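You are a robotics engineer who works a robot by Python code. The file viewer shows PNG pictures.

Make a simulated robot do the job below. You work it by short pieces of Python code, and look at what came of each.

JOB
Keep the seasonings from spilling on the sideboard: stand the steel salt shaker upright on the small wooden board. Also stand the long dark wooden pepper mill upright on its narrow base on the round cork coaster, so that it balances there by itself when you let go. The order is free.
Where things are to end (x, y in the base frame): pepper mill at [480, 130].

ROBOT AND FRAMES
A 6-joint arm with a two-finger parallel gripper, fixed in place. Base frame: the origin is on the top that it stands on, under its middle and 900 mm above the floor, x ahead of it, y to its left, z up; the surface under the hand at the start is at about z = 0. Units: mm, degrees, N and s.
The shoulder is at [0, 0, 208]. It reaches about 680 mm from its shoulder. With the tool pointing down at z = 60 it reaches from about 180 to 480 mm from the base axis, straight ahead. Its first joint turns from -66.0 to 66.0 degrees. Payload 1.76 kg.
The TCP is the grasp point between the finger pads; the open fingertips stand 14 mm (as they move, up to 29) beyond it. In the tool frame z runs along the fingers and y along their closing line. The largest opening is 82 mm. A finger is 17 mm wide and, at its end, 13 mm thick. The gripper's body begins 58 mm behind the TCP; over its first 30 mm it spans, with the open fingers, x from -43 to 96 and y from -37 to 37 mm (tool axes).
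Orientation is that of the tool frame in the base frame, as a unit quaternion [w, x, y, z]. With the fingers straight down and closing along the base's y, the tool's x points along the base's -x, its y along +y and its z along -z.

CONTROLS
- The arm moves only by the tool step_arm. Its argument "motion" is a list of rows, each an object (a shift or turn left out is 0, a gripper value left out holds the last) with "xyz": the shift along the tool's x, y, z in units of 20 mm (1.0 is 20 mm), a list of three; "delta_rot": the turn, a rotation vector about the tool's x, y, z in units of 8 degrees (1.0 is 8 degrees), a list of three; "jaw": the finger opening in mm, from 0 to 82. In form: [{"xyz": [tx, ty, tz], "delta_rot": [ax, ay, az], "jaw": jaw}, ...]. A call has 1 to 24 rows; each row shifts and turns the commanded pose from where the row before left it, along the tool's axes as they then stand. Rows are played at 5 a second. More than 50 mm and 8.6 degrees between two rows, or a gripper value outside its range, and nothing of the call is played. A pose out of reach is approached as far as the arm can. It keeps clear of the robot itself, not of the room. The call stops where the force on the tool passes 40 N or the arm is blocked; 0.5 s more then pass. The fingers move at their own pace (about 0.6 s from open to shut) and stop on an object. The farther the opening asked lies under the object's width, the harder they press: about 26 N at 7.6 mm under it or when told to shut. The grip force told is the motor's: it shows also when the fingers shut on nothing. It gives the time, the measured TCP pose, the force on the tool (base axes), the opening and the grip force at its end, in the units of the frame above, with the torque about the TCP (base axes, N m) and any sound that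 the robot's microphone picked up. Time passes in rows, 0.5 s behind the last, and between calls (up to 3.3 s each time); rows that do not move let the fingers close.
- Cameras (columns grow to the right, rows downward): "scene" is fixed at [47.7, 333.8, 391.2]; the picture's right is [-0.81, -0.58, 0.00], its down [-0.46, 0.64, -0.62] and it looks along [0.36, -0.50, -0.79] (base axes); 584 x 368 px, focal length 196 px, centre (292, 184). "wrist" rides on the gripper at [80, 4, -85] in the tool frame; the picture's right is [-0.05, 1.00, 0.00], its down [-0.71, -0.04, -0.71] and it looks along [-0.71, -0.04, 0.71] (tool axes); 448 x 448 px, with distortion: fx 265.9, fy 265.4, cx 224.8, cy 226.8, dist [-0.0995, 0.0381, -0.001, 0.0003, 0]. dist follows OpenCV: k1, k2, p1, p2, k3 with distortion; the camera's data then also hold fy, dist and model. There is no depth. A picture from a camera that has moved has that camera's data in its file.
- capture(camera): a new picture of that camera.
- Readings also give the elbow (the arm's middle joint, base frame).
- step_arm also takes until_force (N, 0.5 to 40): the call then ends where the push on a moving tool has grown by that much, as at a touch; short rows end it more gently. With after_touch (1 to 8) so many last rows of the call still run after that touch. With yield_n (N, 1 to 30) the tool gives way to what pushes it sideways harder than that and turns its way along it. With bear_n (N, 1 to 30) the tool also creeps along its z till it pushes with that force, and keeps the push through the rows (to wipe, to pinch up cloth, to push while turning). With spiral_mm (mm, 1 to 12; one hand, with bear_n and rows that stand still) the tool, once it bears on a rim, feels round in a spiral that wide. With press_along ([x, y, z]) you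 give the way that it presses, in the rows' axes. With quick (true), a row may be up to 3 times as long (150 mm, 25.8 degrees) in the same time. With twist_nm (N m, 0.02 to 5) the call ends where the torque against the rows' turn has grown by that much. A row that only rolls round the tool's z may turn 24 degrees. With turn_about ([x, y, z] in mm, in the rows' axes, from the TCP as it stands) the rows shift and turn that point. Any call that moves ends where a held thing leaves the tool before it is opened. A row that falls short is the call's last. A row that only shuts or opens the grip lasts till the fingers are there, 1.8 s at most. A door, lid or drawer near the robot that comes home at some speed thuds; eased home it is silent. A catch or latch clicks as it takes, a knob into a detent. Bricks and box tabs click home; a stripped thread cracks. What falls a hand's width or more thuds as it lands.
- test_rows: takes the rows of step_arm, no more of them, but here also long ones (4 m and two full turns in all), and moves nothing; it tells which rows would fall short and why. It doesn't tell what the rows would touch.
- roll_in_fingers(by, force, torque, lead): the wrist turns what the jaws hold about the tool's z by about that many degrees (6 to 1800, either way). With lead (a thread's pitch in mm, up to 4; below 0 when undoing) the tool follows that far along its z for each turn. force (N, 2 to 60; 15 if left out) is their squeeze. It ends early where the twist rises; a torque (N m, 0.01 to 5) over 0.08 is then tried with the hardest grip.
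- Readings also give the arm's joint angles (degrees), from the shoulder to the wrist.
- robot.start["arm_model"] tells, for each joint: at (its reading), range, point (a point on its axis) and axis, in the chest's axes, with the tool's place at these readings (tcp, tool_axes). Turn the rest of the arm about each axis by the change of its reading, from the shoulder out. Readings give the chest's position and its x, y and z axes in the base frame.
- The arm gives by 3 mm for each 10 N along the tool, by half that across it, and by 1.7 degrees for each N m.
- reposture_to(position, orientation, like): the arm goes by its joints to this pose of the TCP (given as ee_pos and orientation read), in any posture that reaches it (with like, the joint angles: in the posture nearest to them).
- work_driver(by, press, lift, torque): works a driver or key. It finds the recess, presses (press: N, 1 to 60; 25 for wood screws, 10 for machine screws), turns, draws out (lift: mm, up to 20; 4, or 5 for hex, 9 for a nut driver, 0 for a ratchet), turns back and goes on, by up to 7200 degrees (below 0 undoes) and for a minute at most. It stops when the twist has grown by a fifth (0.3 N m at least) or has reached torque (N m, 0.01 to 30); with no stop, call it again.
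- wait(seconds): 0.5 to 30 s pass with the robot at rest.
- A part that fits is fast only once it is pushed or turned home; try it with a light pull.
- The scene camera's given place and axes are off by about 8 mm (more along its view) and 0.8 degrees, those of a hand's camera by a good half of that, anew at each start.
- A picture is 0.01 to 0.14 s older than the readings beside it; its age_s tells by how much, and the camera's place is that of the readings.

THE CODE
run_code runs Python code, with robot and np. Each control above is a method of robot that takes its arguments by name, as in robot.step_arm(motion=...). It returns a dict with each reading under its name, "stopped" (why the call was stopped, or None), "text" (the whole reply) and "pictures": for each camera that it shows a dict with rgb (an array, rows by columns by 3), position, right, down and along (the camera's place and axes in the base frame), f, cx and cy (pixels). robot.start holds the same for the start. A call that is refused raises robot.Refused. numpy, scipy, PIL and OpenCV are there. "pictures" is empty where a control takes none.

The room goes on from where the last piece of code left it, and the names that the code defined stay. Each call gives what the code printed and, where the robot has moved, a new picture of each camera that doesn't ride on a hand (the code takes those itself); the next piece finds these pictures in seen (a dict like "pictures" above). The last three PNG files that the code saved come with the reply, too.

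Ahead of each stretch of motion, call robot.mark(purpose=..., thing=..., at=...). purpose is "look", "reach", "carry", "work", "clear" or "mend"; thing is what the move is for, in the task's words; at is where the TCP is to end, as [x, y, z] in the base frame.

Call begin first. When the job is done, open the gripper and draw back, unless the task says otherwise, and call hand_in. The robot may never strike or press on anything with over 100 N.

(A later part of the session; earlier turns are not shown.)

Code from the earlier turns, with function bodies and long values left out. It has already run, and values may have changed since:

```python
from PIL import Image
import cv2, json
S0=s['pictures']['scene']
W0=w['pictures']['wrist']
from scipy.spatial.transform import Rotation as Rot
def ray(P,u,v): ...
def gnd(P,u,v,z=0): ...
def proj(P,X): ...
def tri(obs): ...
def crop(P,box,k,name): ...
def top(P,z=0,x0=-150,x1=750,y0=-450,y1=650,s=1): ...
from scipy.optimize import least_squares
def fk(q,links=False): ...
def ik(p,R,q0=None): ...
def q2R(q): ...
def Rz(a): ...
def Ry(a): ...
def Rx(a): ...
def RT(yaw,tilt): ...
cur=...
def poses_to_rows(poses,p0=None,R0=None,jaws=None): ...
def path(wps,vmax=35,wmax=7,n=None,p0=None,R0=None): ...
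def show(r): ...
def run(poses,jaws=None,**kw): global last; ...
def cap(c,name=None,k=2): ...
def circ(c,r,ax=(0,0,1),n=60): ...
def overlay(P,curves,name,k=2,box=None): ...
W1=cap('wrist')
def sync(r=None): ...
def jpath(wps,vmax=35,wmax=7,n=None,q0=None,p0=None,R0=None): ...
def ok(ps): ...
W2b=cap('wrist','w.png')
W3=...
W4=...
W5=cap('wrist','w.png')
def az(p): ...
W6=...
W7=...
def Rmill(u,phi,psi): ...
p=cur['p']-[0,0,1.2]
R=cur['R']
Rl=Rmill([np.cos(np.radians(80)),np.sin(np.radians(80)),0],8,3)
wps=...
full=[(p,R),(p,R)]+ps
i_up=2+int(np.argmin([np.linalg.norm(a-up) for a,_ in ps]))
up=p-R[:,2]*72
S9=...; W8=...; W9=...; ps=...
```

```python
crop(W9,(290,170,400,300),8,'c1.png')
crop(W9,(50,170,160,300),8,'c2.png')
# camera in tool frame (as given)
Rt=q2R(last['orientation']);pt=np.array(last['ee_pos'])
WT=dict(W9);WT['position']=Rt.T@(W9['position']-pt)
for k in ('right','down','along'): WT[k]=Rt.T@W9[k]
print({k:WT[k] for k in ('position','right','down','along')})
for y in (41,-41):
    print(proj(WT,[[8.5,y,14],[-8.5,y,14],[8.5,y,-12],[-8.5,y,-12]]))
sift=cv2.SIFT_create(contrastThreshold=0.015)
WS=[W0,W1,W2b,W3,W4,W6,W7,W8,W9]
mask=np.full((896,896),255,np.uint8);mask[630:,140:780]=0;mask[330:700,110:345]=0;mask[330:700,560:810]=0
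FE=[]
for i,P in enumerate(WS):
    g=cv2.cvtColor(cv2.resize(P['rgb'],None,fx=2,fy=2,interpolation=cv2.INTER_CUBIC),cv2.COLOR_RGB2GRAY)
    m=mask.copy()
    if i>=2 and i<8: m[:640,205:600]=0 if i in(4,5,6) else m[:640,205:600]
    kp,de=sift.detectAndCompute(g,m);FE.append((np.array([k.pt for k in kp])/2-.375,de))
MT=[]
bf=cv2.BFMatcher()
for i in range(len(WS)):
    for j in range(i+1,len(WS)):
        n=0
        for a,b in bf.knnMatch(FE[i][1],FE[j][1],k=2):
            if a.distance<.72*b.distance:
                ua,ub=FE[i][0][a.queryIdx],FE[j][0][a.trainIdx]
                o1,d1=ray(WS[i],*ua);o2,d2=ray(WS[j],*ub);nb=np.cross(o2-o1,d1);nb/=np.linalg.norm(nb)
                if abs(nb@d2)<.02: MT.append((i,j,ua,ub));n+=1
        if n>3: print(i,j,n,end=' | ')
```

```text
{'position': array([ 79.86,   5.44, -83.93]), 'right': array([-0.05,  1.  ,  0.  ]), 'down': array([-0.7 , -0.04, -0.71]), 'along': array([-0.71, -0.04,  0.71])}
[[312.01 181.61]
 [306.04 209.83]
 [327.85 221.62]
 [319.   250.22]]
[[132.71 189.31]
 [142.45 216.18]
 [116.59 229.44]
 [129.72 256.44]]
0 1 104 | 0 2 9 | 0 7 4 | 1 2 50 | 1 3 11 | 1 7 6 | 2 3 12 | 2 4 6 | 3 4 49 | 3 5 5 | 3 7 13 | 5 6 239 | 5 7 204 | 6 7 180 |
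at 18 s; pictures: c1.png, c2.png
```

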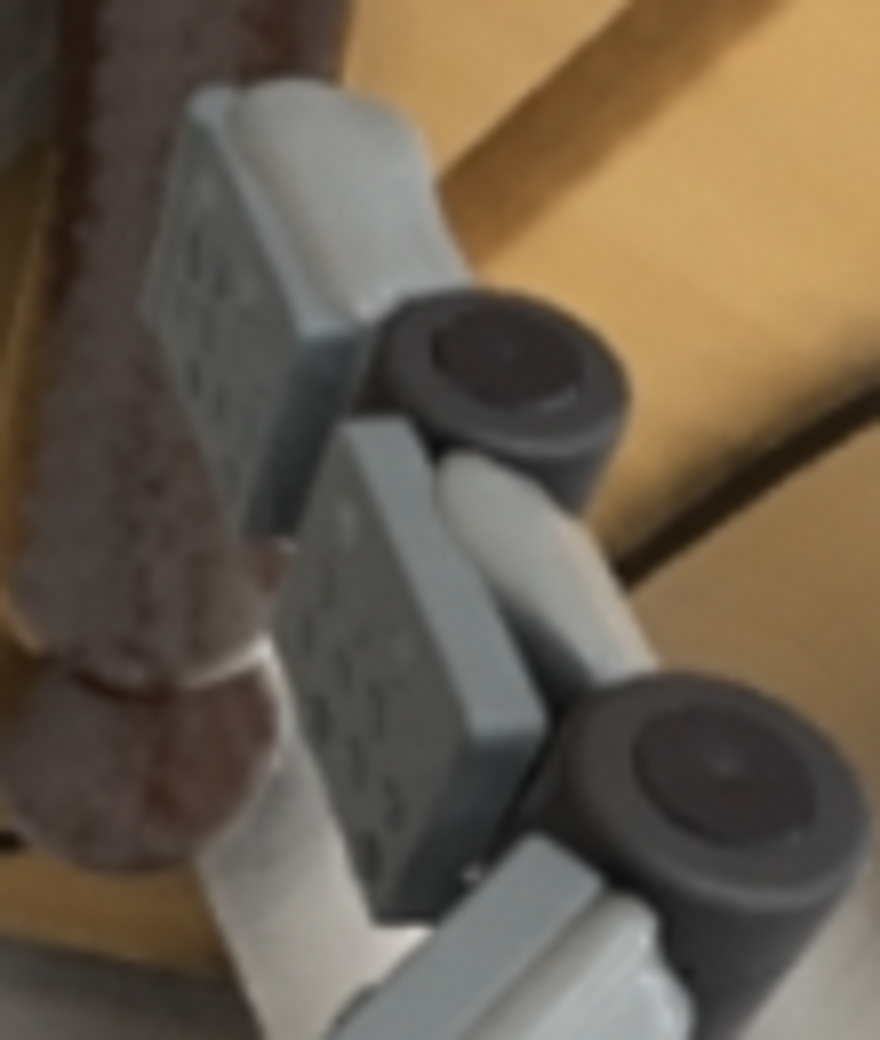

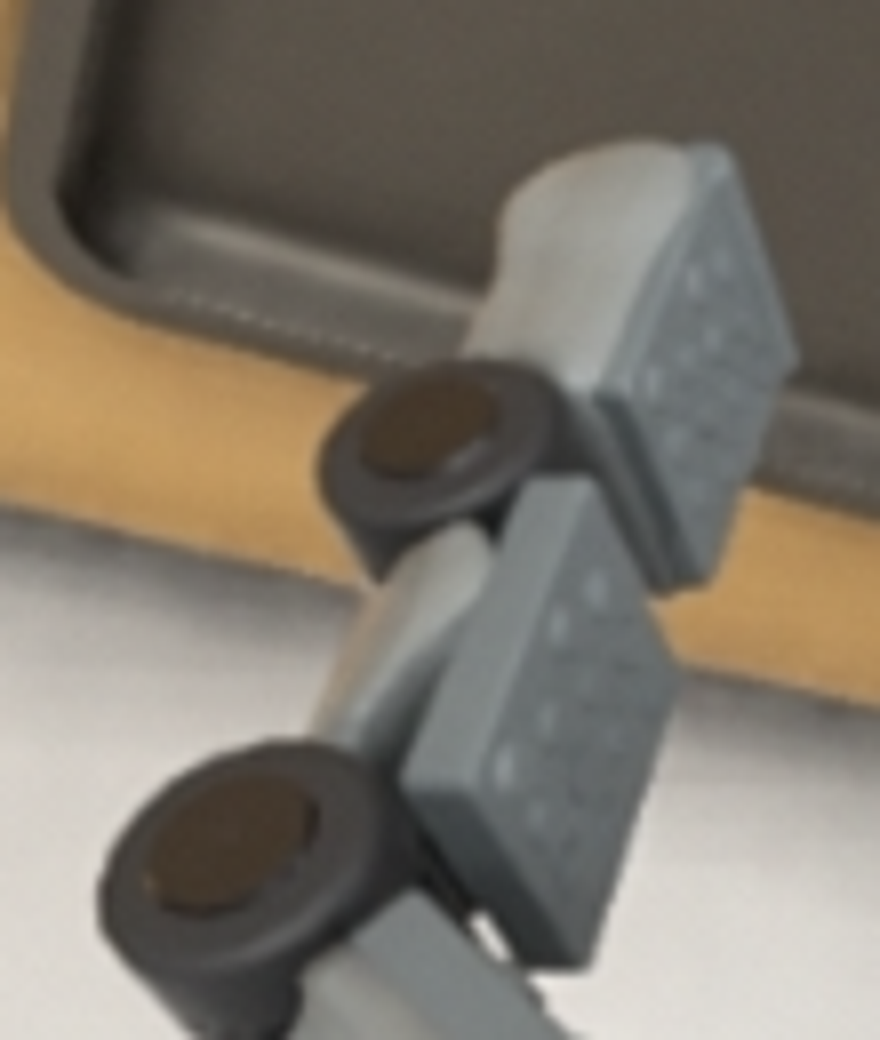

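```python
from scipy.ndimage import map_coordinates, gaussian_filter
def corr(P,d,kind):
    Q=dict(P);M=np.stack([P['right'],P['down'],P['along']],1)
    U,_,Vt=np.linalg.svd(M);M=U@Vt
    Q['position']=P['position']+M@d[:3];M=M@Rot.from_rotvec(np.radians(d[3:6])).as_matrix()
    Q['right'],Q['down'],Q['along']=M.T;return Q
def rrect(cx,cy,a,L,Wd,r,z,n=14):
    pts=[]
    cs=[(L/2-r,Wd/2-r),(-L/2+r,Wd/2-r),(-L/2+r,-Wd/2+r),(L/2-r,-Wd/2+r)]
    for k in range(4):
        for t in np.linspace(0,90,5): pts.append(np.array(cs[k])+r*np.array([np.cos(np.radians(t+90*k)),np.sin(np.radians(t+90*k))]))
        d=r*np.array([np.cos(np.radians(90*k+90)),np.sin(np.radians(90*k+90))])
        for t in np.linspace(0,1,n+2)[1:-1]: pts.append(np.array(cs[k])*(1-t)+np.array(cs[(k+1)%4])*t+d)
    pts=np.array(pts);pts=np.c_[pts,np.zeros(len(pts))]@Rz(a).T+[cx,cy,z];return pts
def line(a,d,t0,t1,z=0,n=50):
    t=np.linspace(t0,t1,n);u=Rz(a)[:,0];v=Rz(a)[:,1];return np.outer(t,u)+v*d+[0,0,z]
names=['cox','coy','coz','cor','s1x','s1y','sz','sr','s2x','s2y','s3x','s3y','bx','by','ba','bL','bW','br','bz','tx','ty','ta','tL','tW','tr','tz','ea','eb','ef']
x0=dict(cox=474,coy=126,coz=4,cor=45,s1x=455.5,s1y=-22,sz=130,sr=26.7,s2x=495,s2y=-86,s3x=216,s3y=-163,bx=213,by=-163,ba=48,bL=200,bW=142,br=25,bz=20,tx=160,ty=232,ta=45,tL=392,tW=284,tr=22,tz=15,ea=-45,eb=535,ef=-120)
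def models(m):
    return dict(co=circ([m['cox'],m['coy'],m['coz']],m['cor'],n=36),s1=circ([m['s1x'],m['s1y'],m['sz']],m['sr'],n=36),s2=circ([m['s2x'],m['s2y'],m['sz']],m['sr'],n=36),s3=circ([m['s3x'],m['s3y'],m['sz']+m['bz']],m['sr'],n=36),
      b=rrect(m['bx'],m['by'],m['ba'],m['bL'],m['bW'],m['br'],m['bz']),t=rrect(m['tx'],m['ty'],m['ta'],m['tL'],m['tW'],m['tr'],m['tz']),eb=line(m['ea'],m['eb'],-230,480),ef=line(m['ea'],m['ef'],150,900))
M0=models(x0)
overlay(S0,[M0[k] for k in ('co','s1','b','t','eb','ef')],'s.png',k=3)
overlay(W9,[M0[k] for k in ('t','eb')],'w.png',k=2)
overlay(W8,[M0[k] for k in ('b','s3','ef')],'w2.png',k=2)
```

```text
at 18 s; pictures: s.png, w.png, w2.png
```

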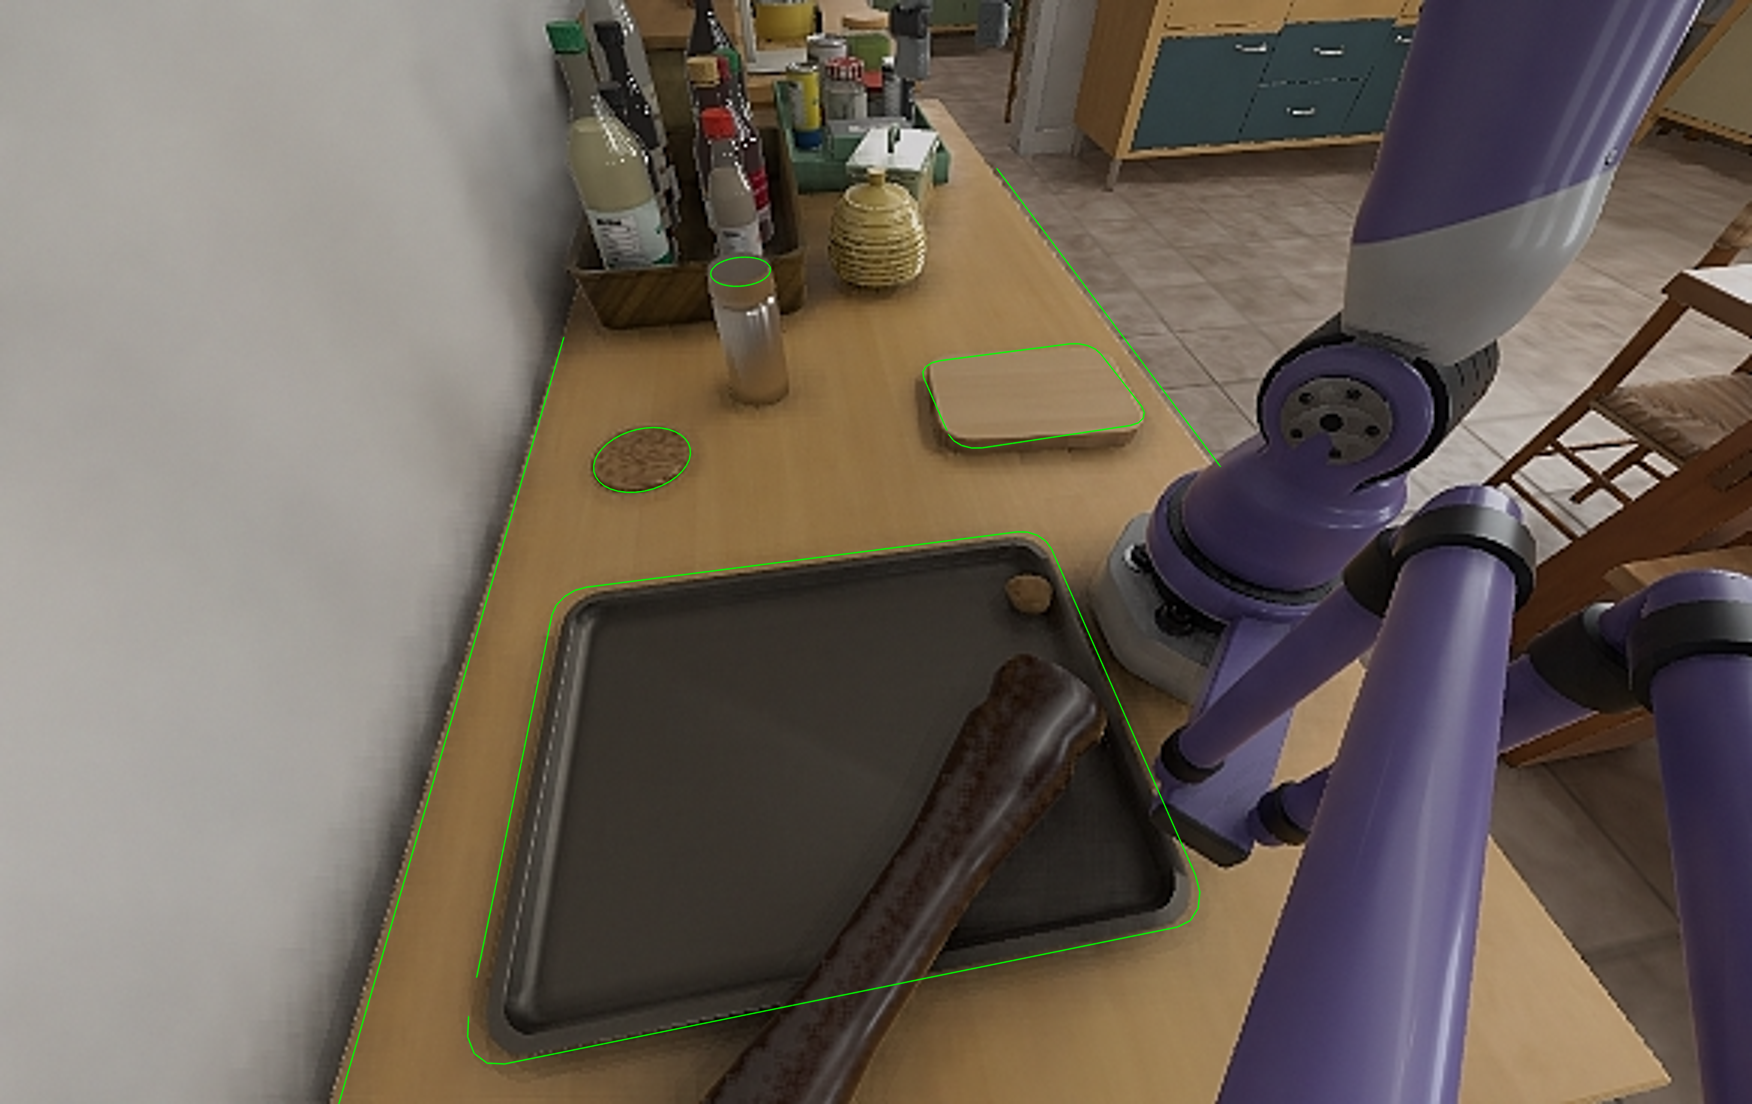

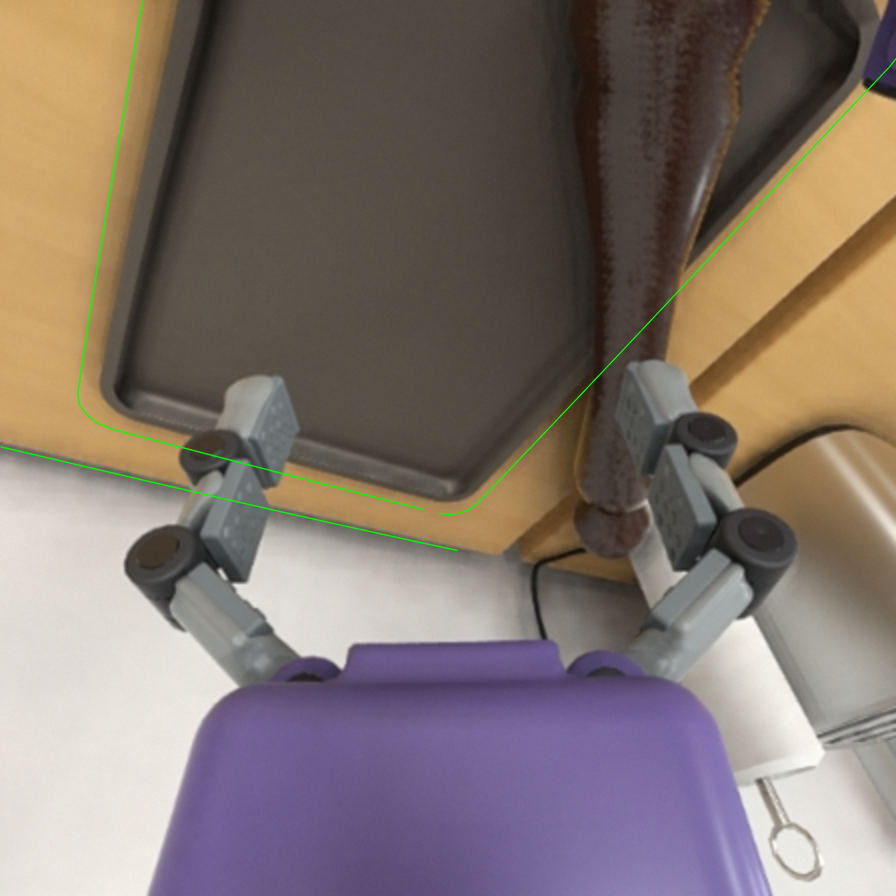

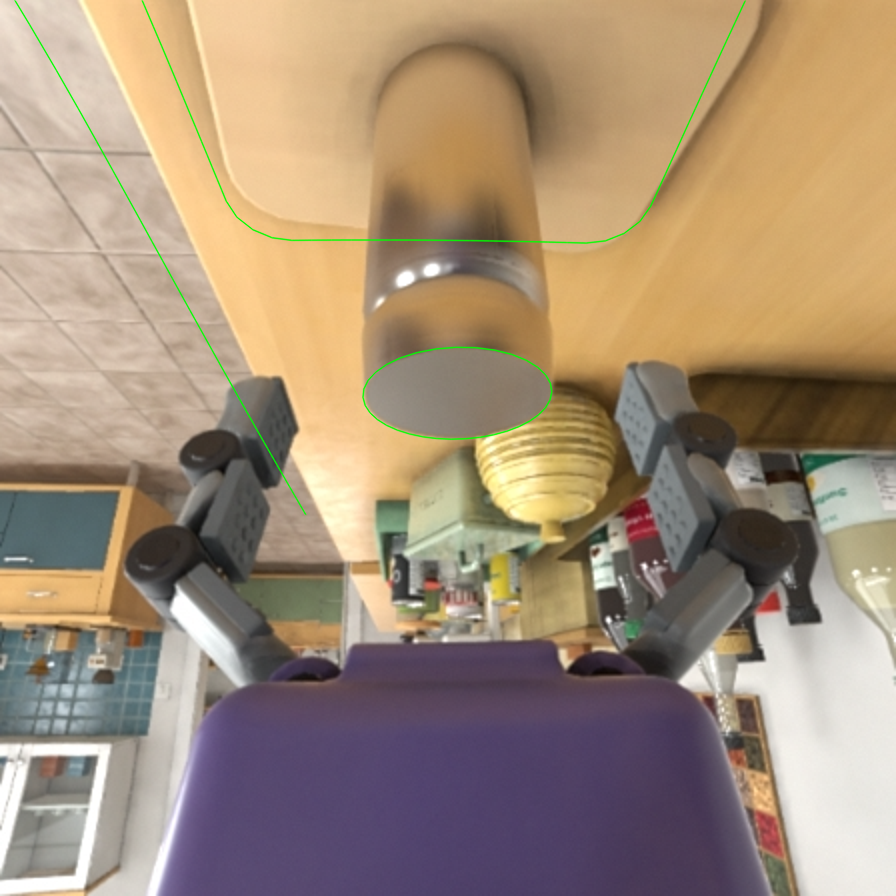

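```python
def px(pts,k,o=(0,0)): return np.array(pts,float)/k+np.array(o)-.5
VW=dict(S0=S0,W0=W0,W1=W1,W2=W2b,W3=W3,W8=W8,W9=W9)
OB=[('S0','co',px([(591,466),(605,440),(640,427),(675,429),(691,452),(675,477),(640,490),(605,486)],3)),
('S0','s1',px([(195,240),(250,182),(320,170),(400,188),(438,222),(400,272),(310,293),(230,282)],12,(220,70))),
('S0','b',px([(150,175),(175,320),(210,392),(300,412),(500,403),(750,392),(840,378),(858,335),(810,235),(750,140),(650,110),(450,120),(250,128)],10,(295,105))),
('S0','t',px([(600,592),(700,579),(800,566),(900,552),(1000,539),(1035,543),(1060,578),(1090,650),(1190,885),(1175,922),(1100,937),(980,962),(700,1018),(560,1047),(515,1052),(490,1025),(505,930),(530,780),(555,650),(570,608)],3)),
('S0','eb',px([(332,1100),(420,815),(490,575),(555,360)],3)),('S0','ef',px([(1000,180),(1100,315),(1205,455)],3)),
('W9','t',px([(177,5),(140,190),(104,370),(110,405),(160,425),(330,472),(440,498),(470,495),(520,443),(585,378),(700,260),(780,175),(850,102)],2)),
('W9','eb',px([(3,443),(120,468),(300,510),(450,544)],2)),
('W8','b',px([(188,5),(205,85),(225,175),(245,205),(290,220),(360,227),(560,251),(610,247),(650,200),(700,120),(755,35)],2)),
('W8','s3',px([(365,392),(400,358),(460,348),(520,358),(551,392),(520,425),(460,437),(400,428)],2)),
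('W8','ef',px([(82,5),(150,152),(215,295),(245,365)],2)),
('W0','b',px([(122,3),(200,77),(290,162),(345,195),(400,157),(460,97),(483,48),(472,5)],2)),
('W0','s1',px([(236,670),(290,583),(410,542),(520,568),(566,645),(520,735),(390,777),(280,750)],8,(220,140))),
('W0','co',px([(638,355),(660,320),(700,308),(738,335),(728,372),(700,390)],2)),
('W0','t',px([(782,3),(835,105),(893,228)],2)),('W0','eb',px([(560,527),(620,490),(745,412),(893,325)],2)),
('W1','s1',px([(472,408),(490,378),(525,368),(560,378),(574,403),(555,430),(520,441),(487,433)],2)),
('W1','co',px([(647,305),(668,260),(720,237),(760,243),(773,275),(750,320),(700,342),(660,335)],2)),
('W1','b',px([(155,3),(220,62),(265,86),(305,70),(355,5)],2)),('W1','eb',px([(545,497),(625,450),(720,392),(893,290)],2)),
('W2','co',px([(688,185),(715,120),(780,65),(850,45),(890,50),(860,195),(800,235),(745,245),(700,225)],2)),
('W2','eb',px([(530,455),(610,412),(700,368),(893,262)],2)),
('W3','s2',px([(364,382),(400,345),(455,334),(510,347),(538,378),(510,412),(455,427),(400,418)],2)),
('W3','eb',px([(690,355),(780,305),(893,248)],2))]
def pdist(pts,poly,normal=False):
    a,b=poly[:-1],poly[1:];e=b-a;L2=(e*e).sum(1)+1e-12
    t=np.clip(((pts[:,None]-a)*e).sum(2)/L2,0,1);dv=pts[:,None]-(a+t[...,None]*e);dd=np.linalg.norm(dv,axis=2);i=dd.argmin(1);k=np.arange(len(pts))
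    n=np.stack([-e[i,1],e[i,0]],1)/np.sqrt(L2[i])[:,None]
    return n if normal else np.sign((dv[k,i]*n).sum(1))*dd[k,i]
def curve(P,C,key):
    if key in('b','t'): C=np.vstack([C,C[:1]])
    uv=proj(P,C);X=C-P['position'];dep=X@P['along'];good=dep>.55*np.linalg.norm(X,axis=1) if 'dist' in P else dep>20
    if not good.all():
        if key in('b','t'):
            k=np.argmin(good);uv=np.roll(uv,-k,0);good=np.roll(good,-k)
        uv=uv[good]
    return uv
wk=[k for k in VW if k[0]=='W'];nm=len(names)
def unpack(x):
    m=dict(zip(names,x[:nm]));ds,dw=x[nm:nm+6],x[nm+6:nm+12];C={'S0':corr(S0,ds,0)}
    for i,k in enumerate(wk): C[k]=corr(VW[k],dw+x[nm+12+6*i:nm+18+6*i],0)
    return m,ds,dw,C
tips=np.array([(313.25,181.75),(307,208),(140.75,188.25),(149.5,215.1)])
WT0=dict(WT);WT0['position']=np.array([80,4.3,-84.8])
def res(x):
    m,ds,dw,C=unpack(x);M=models(m);r=[pdist(p,curve(C[v],M[k],k))/.6 for v,k,p in OB]
    r+= [ds[:3]/[5,5,8],ds[3:]/.5,dw[:3]/[2.7,2.7,4],dw[3:]/.3,(x[nm+12:].reshape(-1,6)/[.7,.7,.7,.12,.12,.12]).ravel()]
    r.append([(m['bz']-20)/1.5,(m['coz']-3)/1.5,(m['s3x']-m['s2x']+278)/2,(m['s3y']-m['s2y']+75)/2])
    u=proj(corr(WT0,dw,0),[[8.5,40.9,14],[-8.5,40.9,14],[8.5,-40.9,14],[-8.5,-40.9,14]])-tips
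    r.append([u[:,0].mean()/1.,u[:,1].mean()/2.])
    return np.concatenate(r)
x0.update(tL=378,tW=270,ba=43,ef=-108)
xx=np.r_[[x0[k] for k in names],np.zeros(12+6*len(wk))]
sol=least_squares(res,xx,loss='soft_l1',x_scale='jac',max_nfev=40)
# sub-pixel edge refinement
m,ds,dw,C=unpack(sol.x);M=models(m);OB2=[]
for v,k,p in OB:
    n=pdist(p,curve(C[v],M[k],k),True);im=gaussian_filter(VW[v]['rgb'].astype(float),(.6,.6,0));t=np.linspace(-1.5,1.5,31);q=[]
    for a,b in zip(p,n):
        tg=np.array([-b[1],b[0]]);g=0
        for o in(-1.5,0,1.5):
            f=lambda dt:np.stack([map_coordinates(im[...,c],(a+o*tg+np.outer(t+dt,b))[:,::-1].T,order=3,mode='nearest') for c in range(3)],1)
            g=g+f(.5)-f(-.5)
        i=np.linalg.norm(g,axis=1).argmax();q.append(a+b*t[i] if 0<i<30 else a)
    OB2.append((v,k,np.array(q)))
OB=OB2
sol=least_squares(res,sol.x,loss='soft_l1',x_scale='jac',max_nfev=40)
m,ds,dw,C=unpack(sol.x);M=models(m)
sd=np.sqrt(np.diag(np.linalg.pinv(sol.jac.T@sol.jac)))
print({k:(round(v,1),round(s,1)) for (k,v),s in zip(m.items(),sd)});print(ds,sd[nm:nm+6]);print(dw,sd[nm+6:nm+12])
print([(v,k,round(float(np.sqrt((pdist(p,curve(C[v],M[k],k))**2).mean())),2)) for v,k,p in OB])
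```

```text
{'cox': (np.float64(476.1), np.float64(1.8)), 'coy': (np.float64(126.8), np.float64(1.4)), 'coz': (np.float64(3.2), np.float64(1.2)), 'cor': (np.float64(44.9), np.float64(0.4)), 's1x': (np.float64(458.3), np.float64(1.6)), 's1y': (np.float64(-21.5), np.float64(1.0)), 'sz': (np.float64(128.1), np.float64(1.2)), 'sr': (np.float64(27.8), np.float64(0.3)), 's2x': (np.float64(494.9), np.float64(2.0)), 's2y': (np.float64(-88.2), np.float64(1.1)), 's3x': (np.float64(216.4), np.float64(1.7)), 's3y': (np.float64(-163.9), np.float64(1.3)), 'bx': (np.float64(214.7), np.float64(1.0)), 'by': (np.float64(-156.6), np.float64(1.1)), 'ba': (np.float64(39.9), np.float64(0.4)), 'bL': (np.float64(196.2), np.float64(1.2)), 'bW': (np.float64(136.8), np.float64(1.1)), 'br': (np.float64(27.7), np.float64(1.7)), 'bz': (np.float64(20.3), np.float64(0.9)), 'tx': (np.float64(160.9), np.float64(1.4)), 'ty': (np.float64(232.6), np.float64(1.7)), 'ta': (np.float64(44.7), np.float64(0.2)), 'tL': (np.float64(366.6), np.float64(3.0)), 'tW': (np.float64(268.4), np.float64(1.8)), 'tr': (np.float64(24.6), np.float64(1.7)), 'tz': (np.float64(19.0), np.float64(1.4)), 'ea': (np.float64(-45.8), np.float64(0.2)), 'eb': (np.float64(536.4), np.float64(2.5)), 'ef': (np.float64(-97.0), np.float64(1.8))}
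[-4.58  0.76 10.71  0.05  0.06  0.26] [2.6  2.2  2.74 0.22 0.22 0.21]
[-1.24 -0.18 -6.66 -0.02  0.09 -0.08] [0.71 1.17 1.11 0.17 0.21 0.16]
[('S0', 'co', 0.47), ('S0', 's1', 0.17), ('S0', 'b', 0.23), ('S0', 't', 0.31), ('S0', 'eb', 0.58), ('S0', 'ef', 0.79), ('W9', 't', 0.75), ('W9', 'eb', 0.56), ('W8', 'b', 0.8), ('W8', 's3', 0.28), ('W8', 'ef', 0.55), ('W0', 'b', 0.42), ('W0', 's1', 0.1), ('W0', 'co', 1.54), ('W0', 't', 0.79), ('W0', 'eb', 0.3), ('W1', 's1', 0.52), ('W1', 'co', 1.04), ('W1', 'b', 0.61), ('W1', 'eb', 2.15), ('W2', 'co', 0.97), ('W2', 'eb', 3.91), ('W3', 's2', 0.57), ('W3', 'eb', 1.01)]
at 18 s; pictures: none, as the robot has not moved
```

```python
cS=lambda P:corr(P,ds,0); cW=lambda P:corr(P,dw,0)
SC=cS(S0);W9c=C['W9']
silS=px([(668,215),(658,255),(615,290),(570,400),(520,495),(470,570),(400,675),(330,775),(240,880),(170,965),(90,1055),(890,300),(885,335),(835,375),(825,415),(790,462),(730,530),(660,610),(590,715),(540,795),(470,910),(420,990),(385,1060)],6,(220,190))
silW=np.vstack([px([(152,20),(148,80),(160,140),(183,220),(168,340),(172,410),(190,520),(210,650),(223,780),(228,900),(750,10),(705,100),(665,195),(665,290),(650,370),(600,510),(550,660),(510,770),(482,830),(465,920)],6,(260,0)),
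 px([(288,20),(284,150),(270,250),(245,370),(222,490),(228,550),(522,20),(500,150)],6,(250,150))])
head=px([(220,660),(235,720),(275,757),(330,774),(385,762),(425,725),(448,660)],6,(250,150))
def sr(P,pts,A,u):
    out=[]
    for a in pts:
        o,d=ray(P,*a);n=np.cross(d,u);n/=np.linalg.norm(n);rr=(o-A)@n
        t=np.linalg.lstsq(np.stack([u,-d],1),o-A,rcond=None)[0];out.append((t[0],rr))
    return np.array(out)
KS=np.array([0,20,45,65,110,150,190,230,270,310,340.])
def axis(x): 
    A=np.array([x[0],125,x[1]]);u=np.array([x[2],1,x[3]]);return A,u/np.linalg.norm(u)
TT=np.linspace(120,620,1001)
def silres(P,pts,A,u,rf):
    r=[]
    for a in pts:
        o,d=ray(P,*a);X=o+np.outer(TT,d)-A;s=X@u;r.append((np.linalg.norm(X-np.outer(s,u),axis=1)-rf(s)).min())
    return np.array(r)
def resm(x):
    A,u=axis(x);rf=lambda s:np.interp(s,KS,x[4:15])
    hc=A+u*x[15];rh=[np.linalg.norm(np.cross(hc-ray(W9c,*a)[0],ray(W9c,*a)[1]))-x[16] for a in head]
    return np.r_[silres(SC,silS,A,u,rf),silres(W9c,silW,A,u,rf),rh,np.diff(x[4:15],2)*.03]
xm=np.r_[48,38,.07,.02,[33,33,29,31,26,22,21,23,26,28,27],370,28]
sm=least_squares(resm,xm,loss='soft_l1',diff_step=1e-3);xm=sm.x
A,u=axis(xm);print(A,u,xm[4:15],xm[15:],np.abs(sm.fun).mean())
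sS=sr(SC,silS,A,u);print(sS.T);print(sr(W9c,silW,A,u).T)
endp=px([(735,170),(800,195),(860,240)],6,(220,190))
overlay(SC,[circ(A+u*s,np.interp(s,KS,xm[4:15]),u) for s in KS[:8]],'s.png',k=6,box=(220,190,400,368))
overlay(W9c,[circ(A+u*s,np.interp(s,KS,xm[4:15]),u) for s in KS[2:]]+[circ(A+u*xm[15],xm[16],A+u*xm[15]-W9c['position'])],'w.png',k=3,box=(220,0,448,320))
```

```text
[ 56.07 125.    42.9 ] [ 0.06  1.   -0.02] [25.48 36.43 30.05 33.   24.86 20.96 20.52 22.08 27.64 32.02 27.97] [383.61  32.01] 0.48531351547396756
[[ 33.02  45.69  63.46  97.89 126.97 150.   179.74 206.16 233.97 254.4
  275.34  14.22  25.21  44.38  56.48  73.74  98.92 126.63 156.95 177.8
  205.22 223.05 236.6 ]
 [ 34.1   29.53  33.65  25.83  22.06  21.47  20.69  20.64  23.55  25.24
   27.89 -32.38 -35.92 -29.9  -32.89 -31.27 -27.1  -22.62 -21.41 -21.18
  -21.21 -21.01 -22.31]]
[[ 23.52  29.68  36.47  46.17  60.97  70.55  87.01 108.5  132.51 157.41
   29.65  37.89  47.55  58.11  67.72  86.53 109.74 129.2  140.97 159.48
  161.86 193.26 220.8  258.8  303.8  330.17 159.57 189.69]
 [ 34.11  34.64  33.15  30.14  32.13  31.57  28.86  25.46  22.76  21.13
  -34.64 -32.07 -29.87 -32.19 -32.41 -29.62 -26.66 -23.69 -20.95 -20.7
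   20.98  20.66  22.59  27.04  31.73  29.81 -20.19 -20.3 ]]
at 18 s; pictures: s.png, w.png
```

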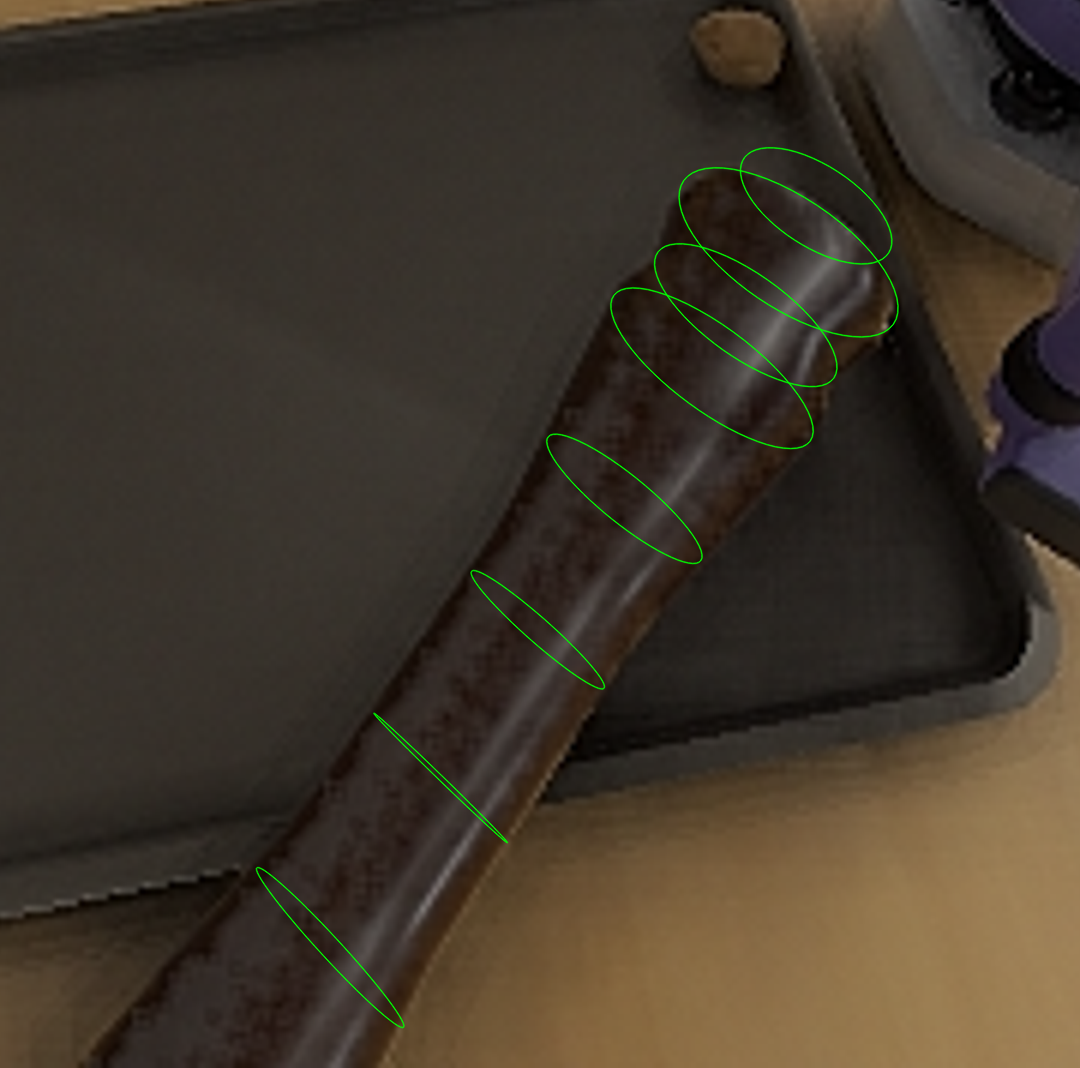

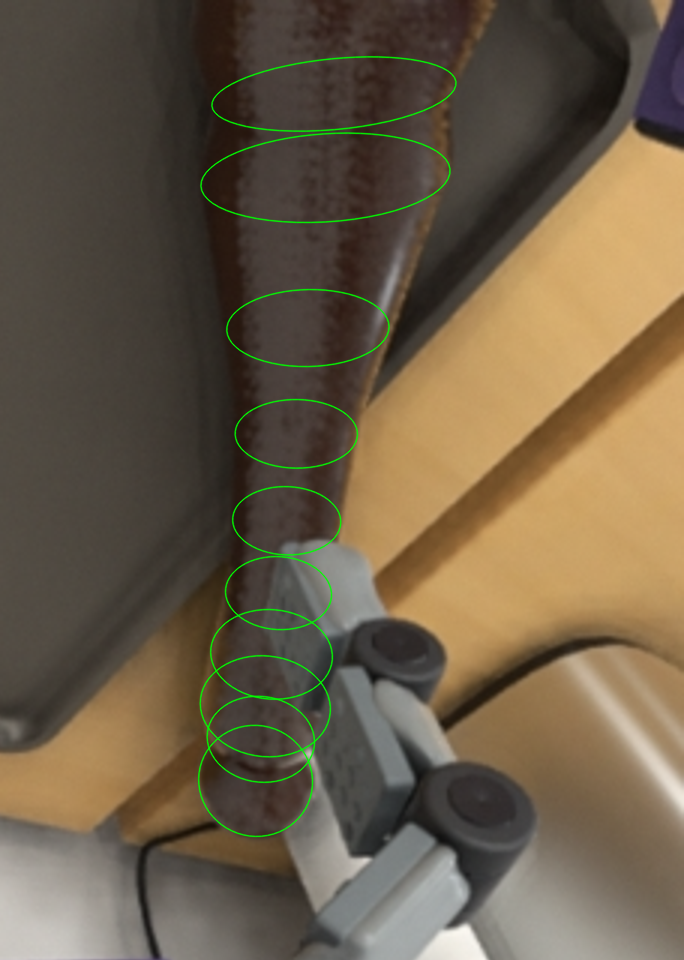

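```python
WTc=corr(WT0,dw,0)
def onplane(P,uv,y):
    o,d=ray(P,*uv);return o+d*(y-o[1])/d[1]
for uv,y in [((313.25,181.75),40.9),((307,208),40.9),((327,212.6),40.9),((319.5,236.7),40.9),((140.75,188.25),-40.9),((149.5,215.1),-40.9),((128.2,220.1),-40.9),((138.5,242.5),-40.9)]: print(onplane(WTc,uv,y))
def onx(P,uv,x):
    o,d=ray(P,*uv);return o+d*(x-o[0])/d[0]
print('57:',onx(WTc,(289,169.5),8.5),onx(WTc,(164.5,174.5),8.5),'82:',onx(WTc,(313.25,180.7),8.5),onx(WTc,(140.75,187.5),8.5))
um=np.array([u[0],u[1],0.0]);um/=np.linalg.norm(um)
Am=np.array([A[0],A[1],40.]);Cg=Am+um*189;print(Cg)
for psi in (0,5,10,15):
    for phi in (15,18,21,24):
        R=Rmill(um,phi,psi);p=Cg-R[:,2]*12
        q,e=ik(p,R,[-60,30,0,110,-20,40,0]);print(psi,phi,q,round(e,1),fk(q,True)[2][5].round(0))
    print('place',ik(np.array([465,124,182.]),RT(15,90+psi),[-15,40,0,110,0,-60,0]))
crop(W5,(120,150,340,290),5,'c.png')
```

```text
[10.99 40.9  11.96]
[-5.94 40.9  12.7 ]
[ 12.05  40.9  -10.71]
[ -2.66  40.9  -10.38]
[ 10.61 -40.9   12.93]
[ -6.76 -40.9   12.69]
[ 11.17 -40.9   -9.87]
[ -3.78 -40.9   -9.17]
57: [ 8.5  32.38 26.65] [  8.5  -32.01  26.92] 82: [ 8.5  42.37 16.24] [  8.5  -42.3   16.46]
[ 66.58 313.71  40.  ]
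0 15 [-64.    31.22   0.   103.27 -23.67  49.15  -5.23] 6.4 [128. 308. 238.]
0 18 [-63.51  32.38   0.   102.07 -26.11  49.87  -3.82] 0.0 [130. 310. 236.]
0 21 [-61.33  34.04   0.   100.62 -30.61  50.58  -2.48] 0.0 [140. 310. 233.]
0 24 [-59.25  35.9    0.    99.   -35.17  51.27  -0.94] 0.0 [150. 309. 229.]
place (array([-15.09,  32.61,   0.  , 118.75,   0.2 , -61.35,   0.16]), np.float64(3.31377736738201e-13))
5 15 [-64.    27.86   0.   108.97 -22.19  42.19  -7.01] 2.3 [122. 292. 238.]
5 18 [-62.34  29.22   0.   107.75 -25.61  42.98  -6.05] 0.0 [129. 292. 236.]
5 21 [-60.12  30.88   0.   106.37 -29.73  43.79  -5.14] 0.0 [139. 292. 232.]
5 24 [-58.01  32.71   0.   104.86 -33.86  44.58  -4.06] 0.0 [149. 291. 228.]
place (array([-15.11,  36.38,   0.  , 117.92,   0.33, -69.3 ,   0.28]), np.float64(9.351860540472664e-13))
10 15 [-63.45  24.97   0.   114.38 -21.72  35.13  -8.59] 0.0 [117. 275. 236.]
10 18 [-61.07  26.47   0.   113.17 -25.59  36.02  -8.16] 0.0 [127. 274. 233.]
10 21 [-58.8   28.14   0.   111.84 -29.44  36.93  -7.58] 0.0 [137. 274. 230.]
10 24 [-56.65  29.98   0.   110.39 -33.28  37.83  -6.84] 0.0 [147. 273. 226.]
place (array([-15.23,  40.4 ,   0.  , 116.38,   1.04, -76.77,   0.96]), np.float64(2.8004685755753294e-13))
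15 15 [-62.12  22.65   0.   119.54 -22.3   27.96 -10.44] 0.0 [115. 257. 233.]
15 18 [-59.69  24.17   0.   118.35 -26.    28.96 -10.28] 0.0 [125. 257. 230.]
15 21 [-57.38  25.86   0.   117.06 -29.65  29.98  -9.97] 0.0 [135. 256. 226.]
15 24 [-55.2   27.71   0.   115.65 -33.26  31.    -9.51] 0.0 [145. 256. 222.]
place (array([-14.89,  44.56,   0.  , 114.14,  -0.88, -83.7 ,  -0.86]), np.float64(2.4305483340592684e-13))
at 18 s; pictures: c.png
```

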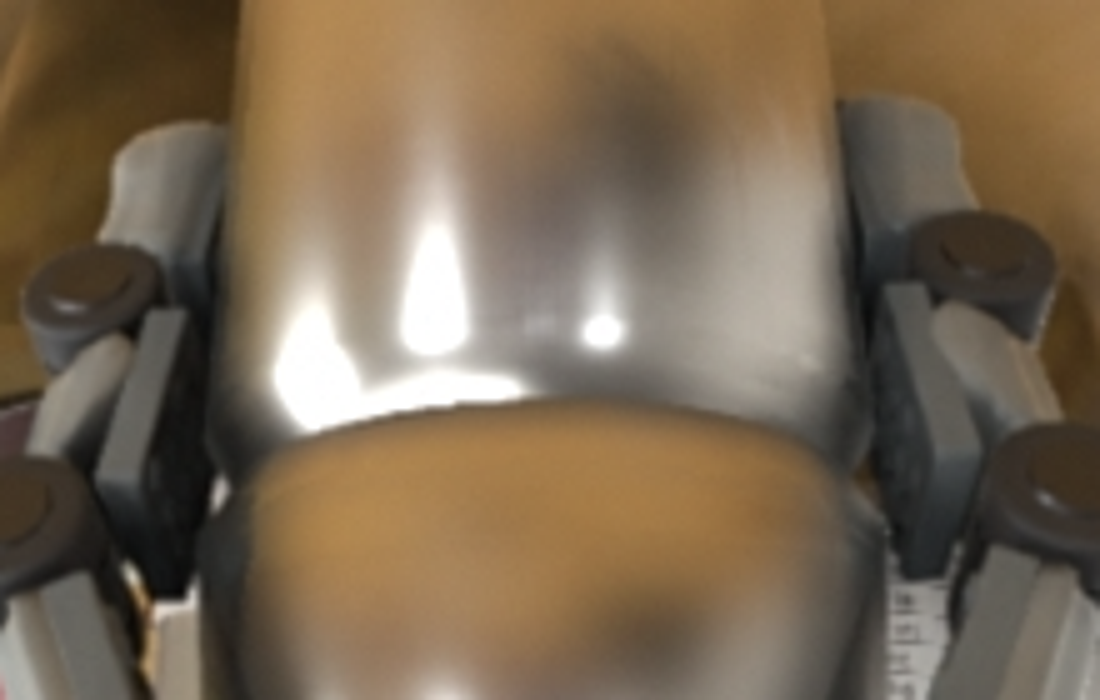

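```python
Cg=Am+um*186.5; Rm=Rmill(um,19,5); Gm=Cg-Rm[:,2]*12
pre=Gm-Rm[:,2]*55
ps=jpath([(pre,Rm,[-58,25,0,105,-28,45,-6])],vmax=32)
print(Gm,pre,jpath.Q[-1])
if ok(ps+path([(Gm,Rm)],p0=pre,R0=Rm,vmax=20)):
    robot.mark(purpose='reach',thing='pepper mill',at=Gm.round(0).tolist())
    r=run(ps,jaws=[None,66]+[None]*(len(ps)-2))
    W10=cap('wrist'); S10=cap('scene')
    rf=lambda s:np.interp(s,KS,xm[4:15])
    overlay(cW(W10),[circ(Am+um*s,rf(s),um) for s in (150,186.5,230,270,310)]+[rrect(m['tx'],m['ty'],m['ta'],m['tL'],m['tW'],m['tr'],m['tz'])[24:36]],'w.png')
    def foot(y0,y1,z): return Gm+np.array([[-8.5,y0,z],[8.5,y0,z],[8.5,y1,z],[-8.5,y1,z],[-8.5,y0,z]])@Rm.T
    overlay(cS(S10),[circ(Am+um*s,rf(s),um) for s in (65,110,186.5,230)]+[foot(-21,-34,27.5),foot(21,34,27.5),foot(-33,-46,22),foot(33,46,22)],'s.png',k=5,box=(150,150,400,368))
```

```text
[ 70.27 309.95  51.3 ] [ 87.82 304.17 103.11] [-57.3   22.82   0.   104.07 -33.12  53.5   -1.85]
13 every row is in reach
{'stopped': None, 'time': 20.2, 'ee_pos': [88.0, 305.1, 104.0], 'orientation': [-0.085, -0.67, 0.722, 0.148], 'wrist_force': [-1.2, 0.1, -0.9], 'wrist_torque': [0.01, 0.0, 0.0], 'grip_width': 65.7, 'grasp_force': 0.0, 'joint angles': [-57.0, 22.8, 0.0, 103.8, -33.6, 54.0, -1.4]}
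cmd-meas [-0.18 -0.93 -0.89] [ 0.38 -0.16  0.18]
code4:44: RuntimeWarning: invalid value encountered in cast
  cv2.polylines(im,[np.round(uv*16).astype(np.int32)],False,(0,255,0),1,cv2.LINE_AA,4)
at 20 s; pictures: scene, w.png, s.png
```

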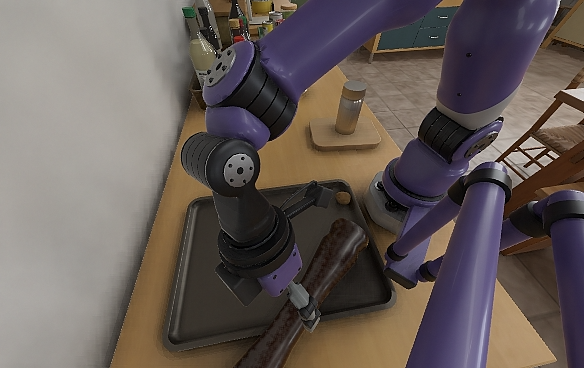

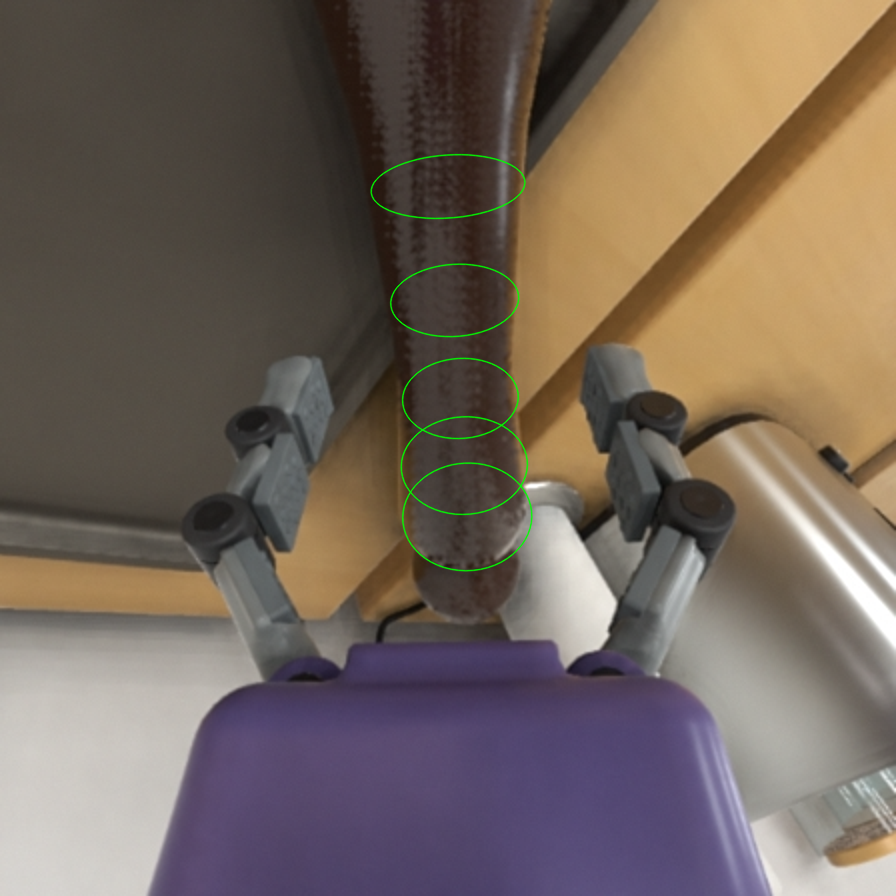

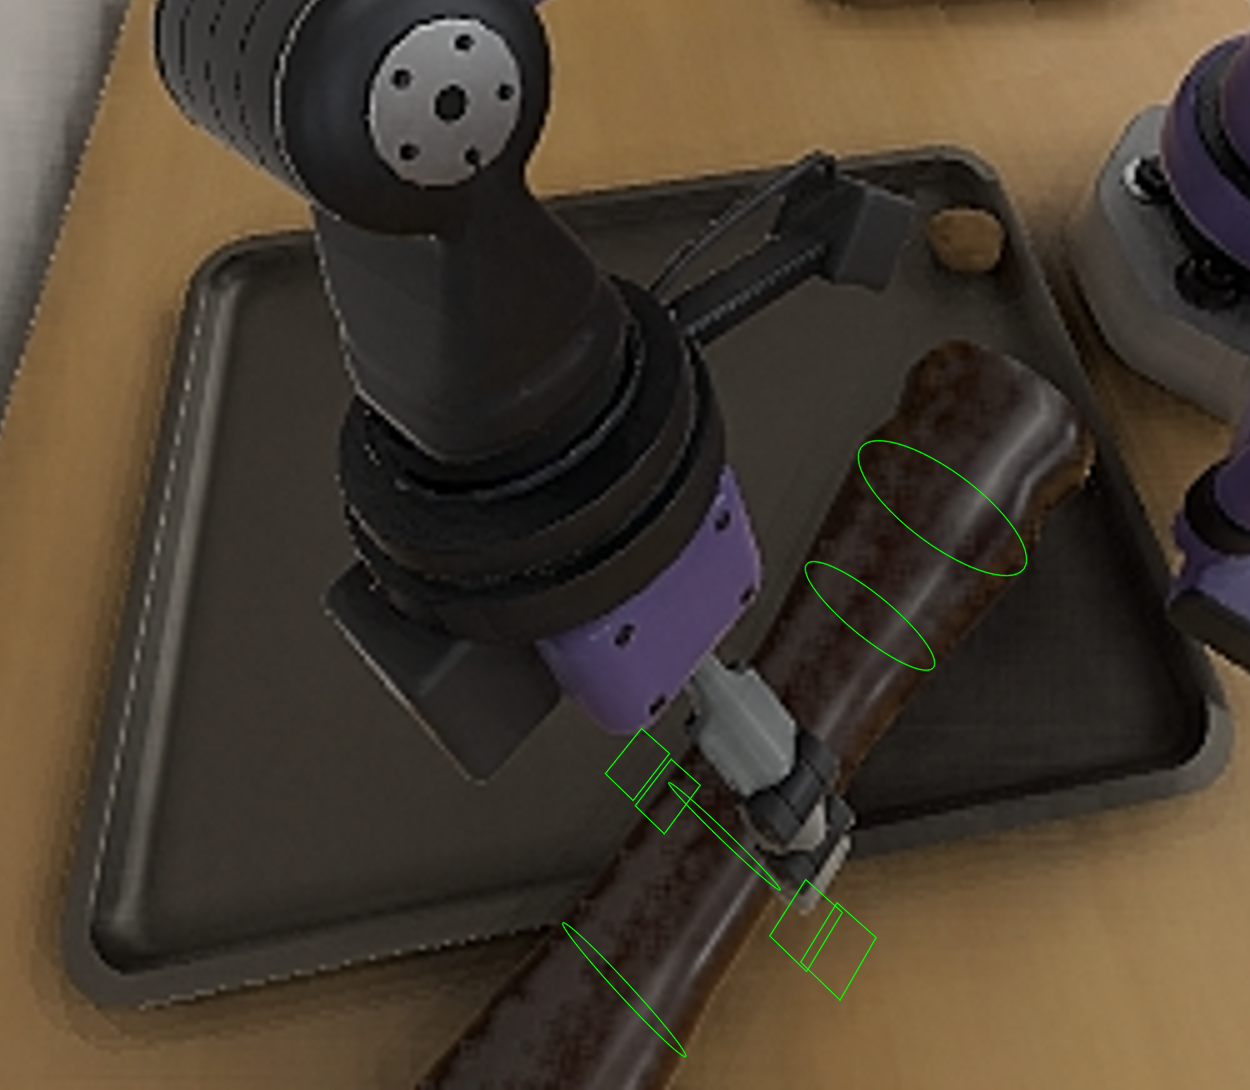

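```python
W10c=cW(W10)
sil10=px([(315,5),(345,90),(371,190),(390,290),(397,370),(398,480),(551,5),(538,90),(525,180),(516,280),(512,360),(522,440)],2)
head10=px([(414,575),(430,607),(465,622),(500,610),(519,570)],2)
def resm2(x):
    A,u=axis(x);rf=lambda s:np.interp(s,KS,x[4:15]);hc=A+u*x[15]
    rh=[np.linalg.norm(np.cross(hc-ray(W10c,*a)[0],ray(W10c,*a)[1]))-x[16] for a in head10]
    return np.r_[resm(x),silres(W10c,sil10,A,u,rf),rh]
sm=least_squares(resm2,xm,loss='soft_l1',diff_step=1e-3);xm2=sm.x
A2,u2=axis(xm2);print(A2,u2*100,xm2[4:15],xm2[15:],np.abs(sm.fun).mean(),A2+u2*186.5,Cg)
ps=path([(Gm,Rm)],vmax=18)
if np.linalg.norm(A2+u2*186.5-Cg)<4 and ok(ps):
    r=run(ps)
    W11=cap('wrist','w.png')
```

```text
[ 56.25 125.    43.59] [ 5.41 99.81 -2.93] [25.46 36.39 30.01 32.95 25.03 20.94 20.36 21.9  27.92 31.79 28.33] [385.76  32.17] 0.5285406724368032 [ 66.35 311.15  38.13] [ 66.45 311.21  40.  ]
6 every row is in reach
{'stopped': None, 'time': 21.9, 'ee_pos': [72.0, 310.7, 51.2], 'orientation': [-0.084, -0.671, 0.721, 0.149], 'wrist_force': [0.0, 1.2, 0.1], 'wrist_torque': [-0.01, -0.04, -0.02], 'grip_width': 65.7, 'grasp_force': 0.1, 'joint angles': [-60.9, 29.6, 0.0, 107.7, -27.1, 43.5, -6.2]}
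cmd-meas [-1.73 -0.75  0.1 ] [ 0.19 -0.15  0.05]
at 22 s; pictures: scene, w.png
```

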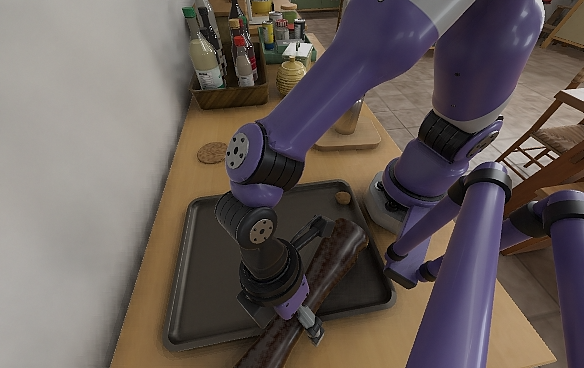

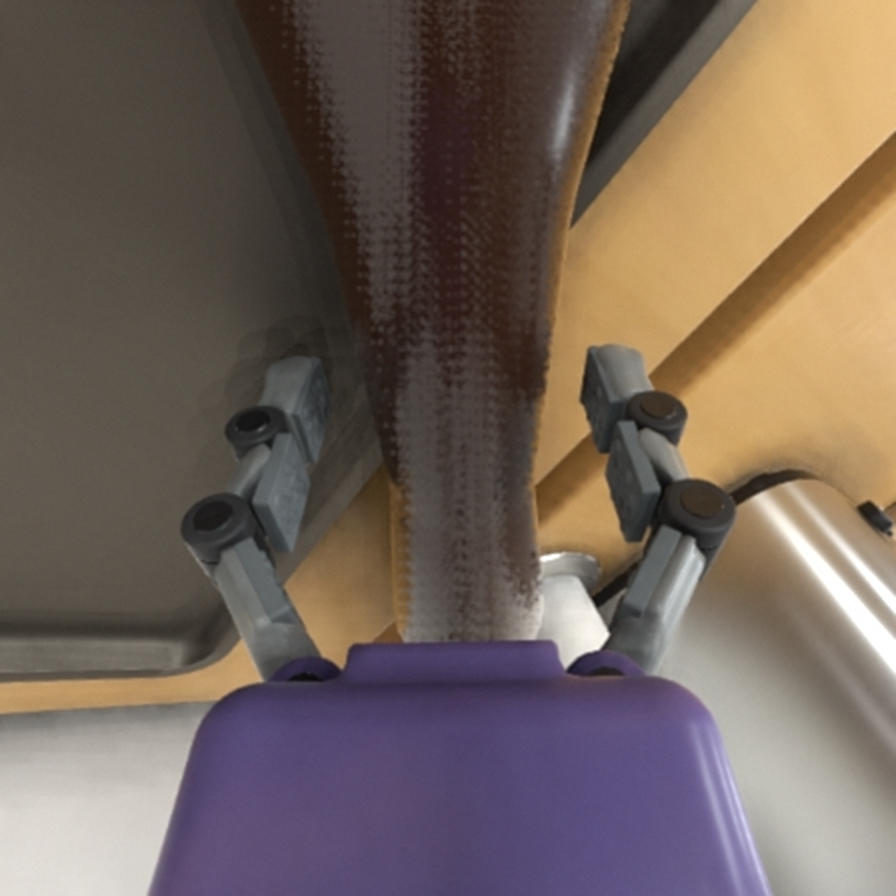

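```python
p=cur['p']+um*5+Rm[:,2]*1.0
r=run([(p,Rm),(p,Rm)],jaws=[25,25])
W12=cap('wrist','w.png'); S12=cap('scene'); pg=np.array(r['ee_pos']);Rgm=q2R(r['orientation'])
crop(S12,(220,190,400,368),5,'c.png')
```

```text
{'stopped': None, 'time': 22.8, 'ee_pos': [72.1, 315.0, 51.3], 'orientation': [-0.084, -0.671, 0.722, 0.148], 'wrist_force': [1.5, 0.9, 1.3], 'wrist_torque': [-0.02, 0.02, 0.03], 'grip_width': 41.9, 'grasp_force': 25.4, 'joint angles': [-61.4, 30.5, 0.0, 106.2, -27.2, 43.9, -5.4]}
cmd-meas [-1.87  0.05 -0.94] [ 0.29 -0.06  0.12]
at 23 s; pictures: scene, w.png, c.png
```

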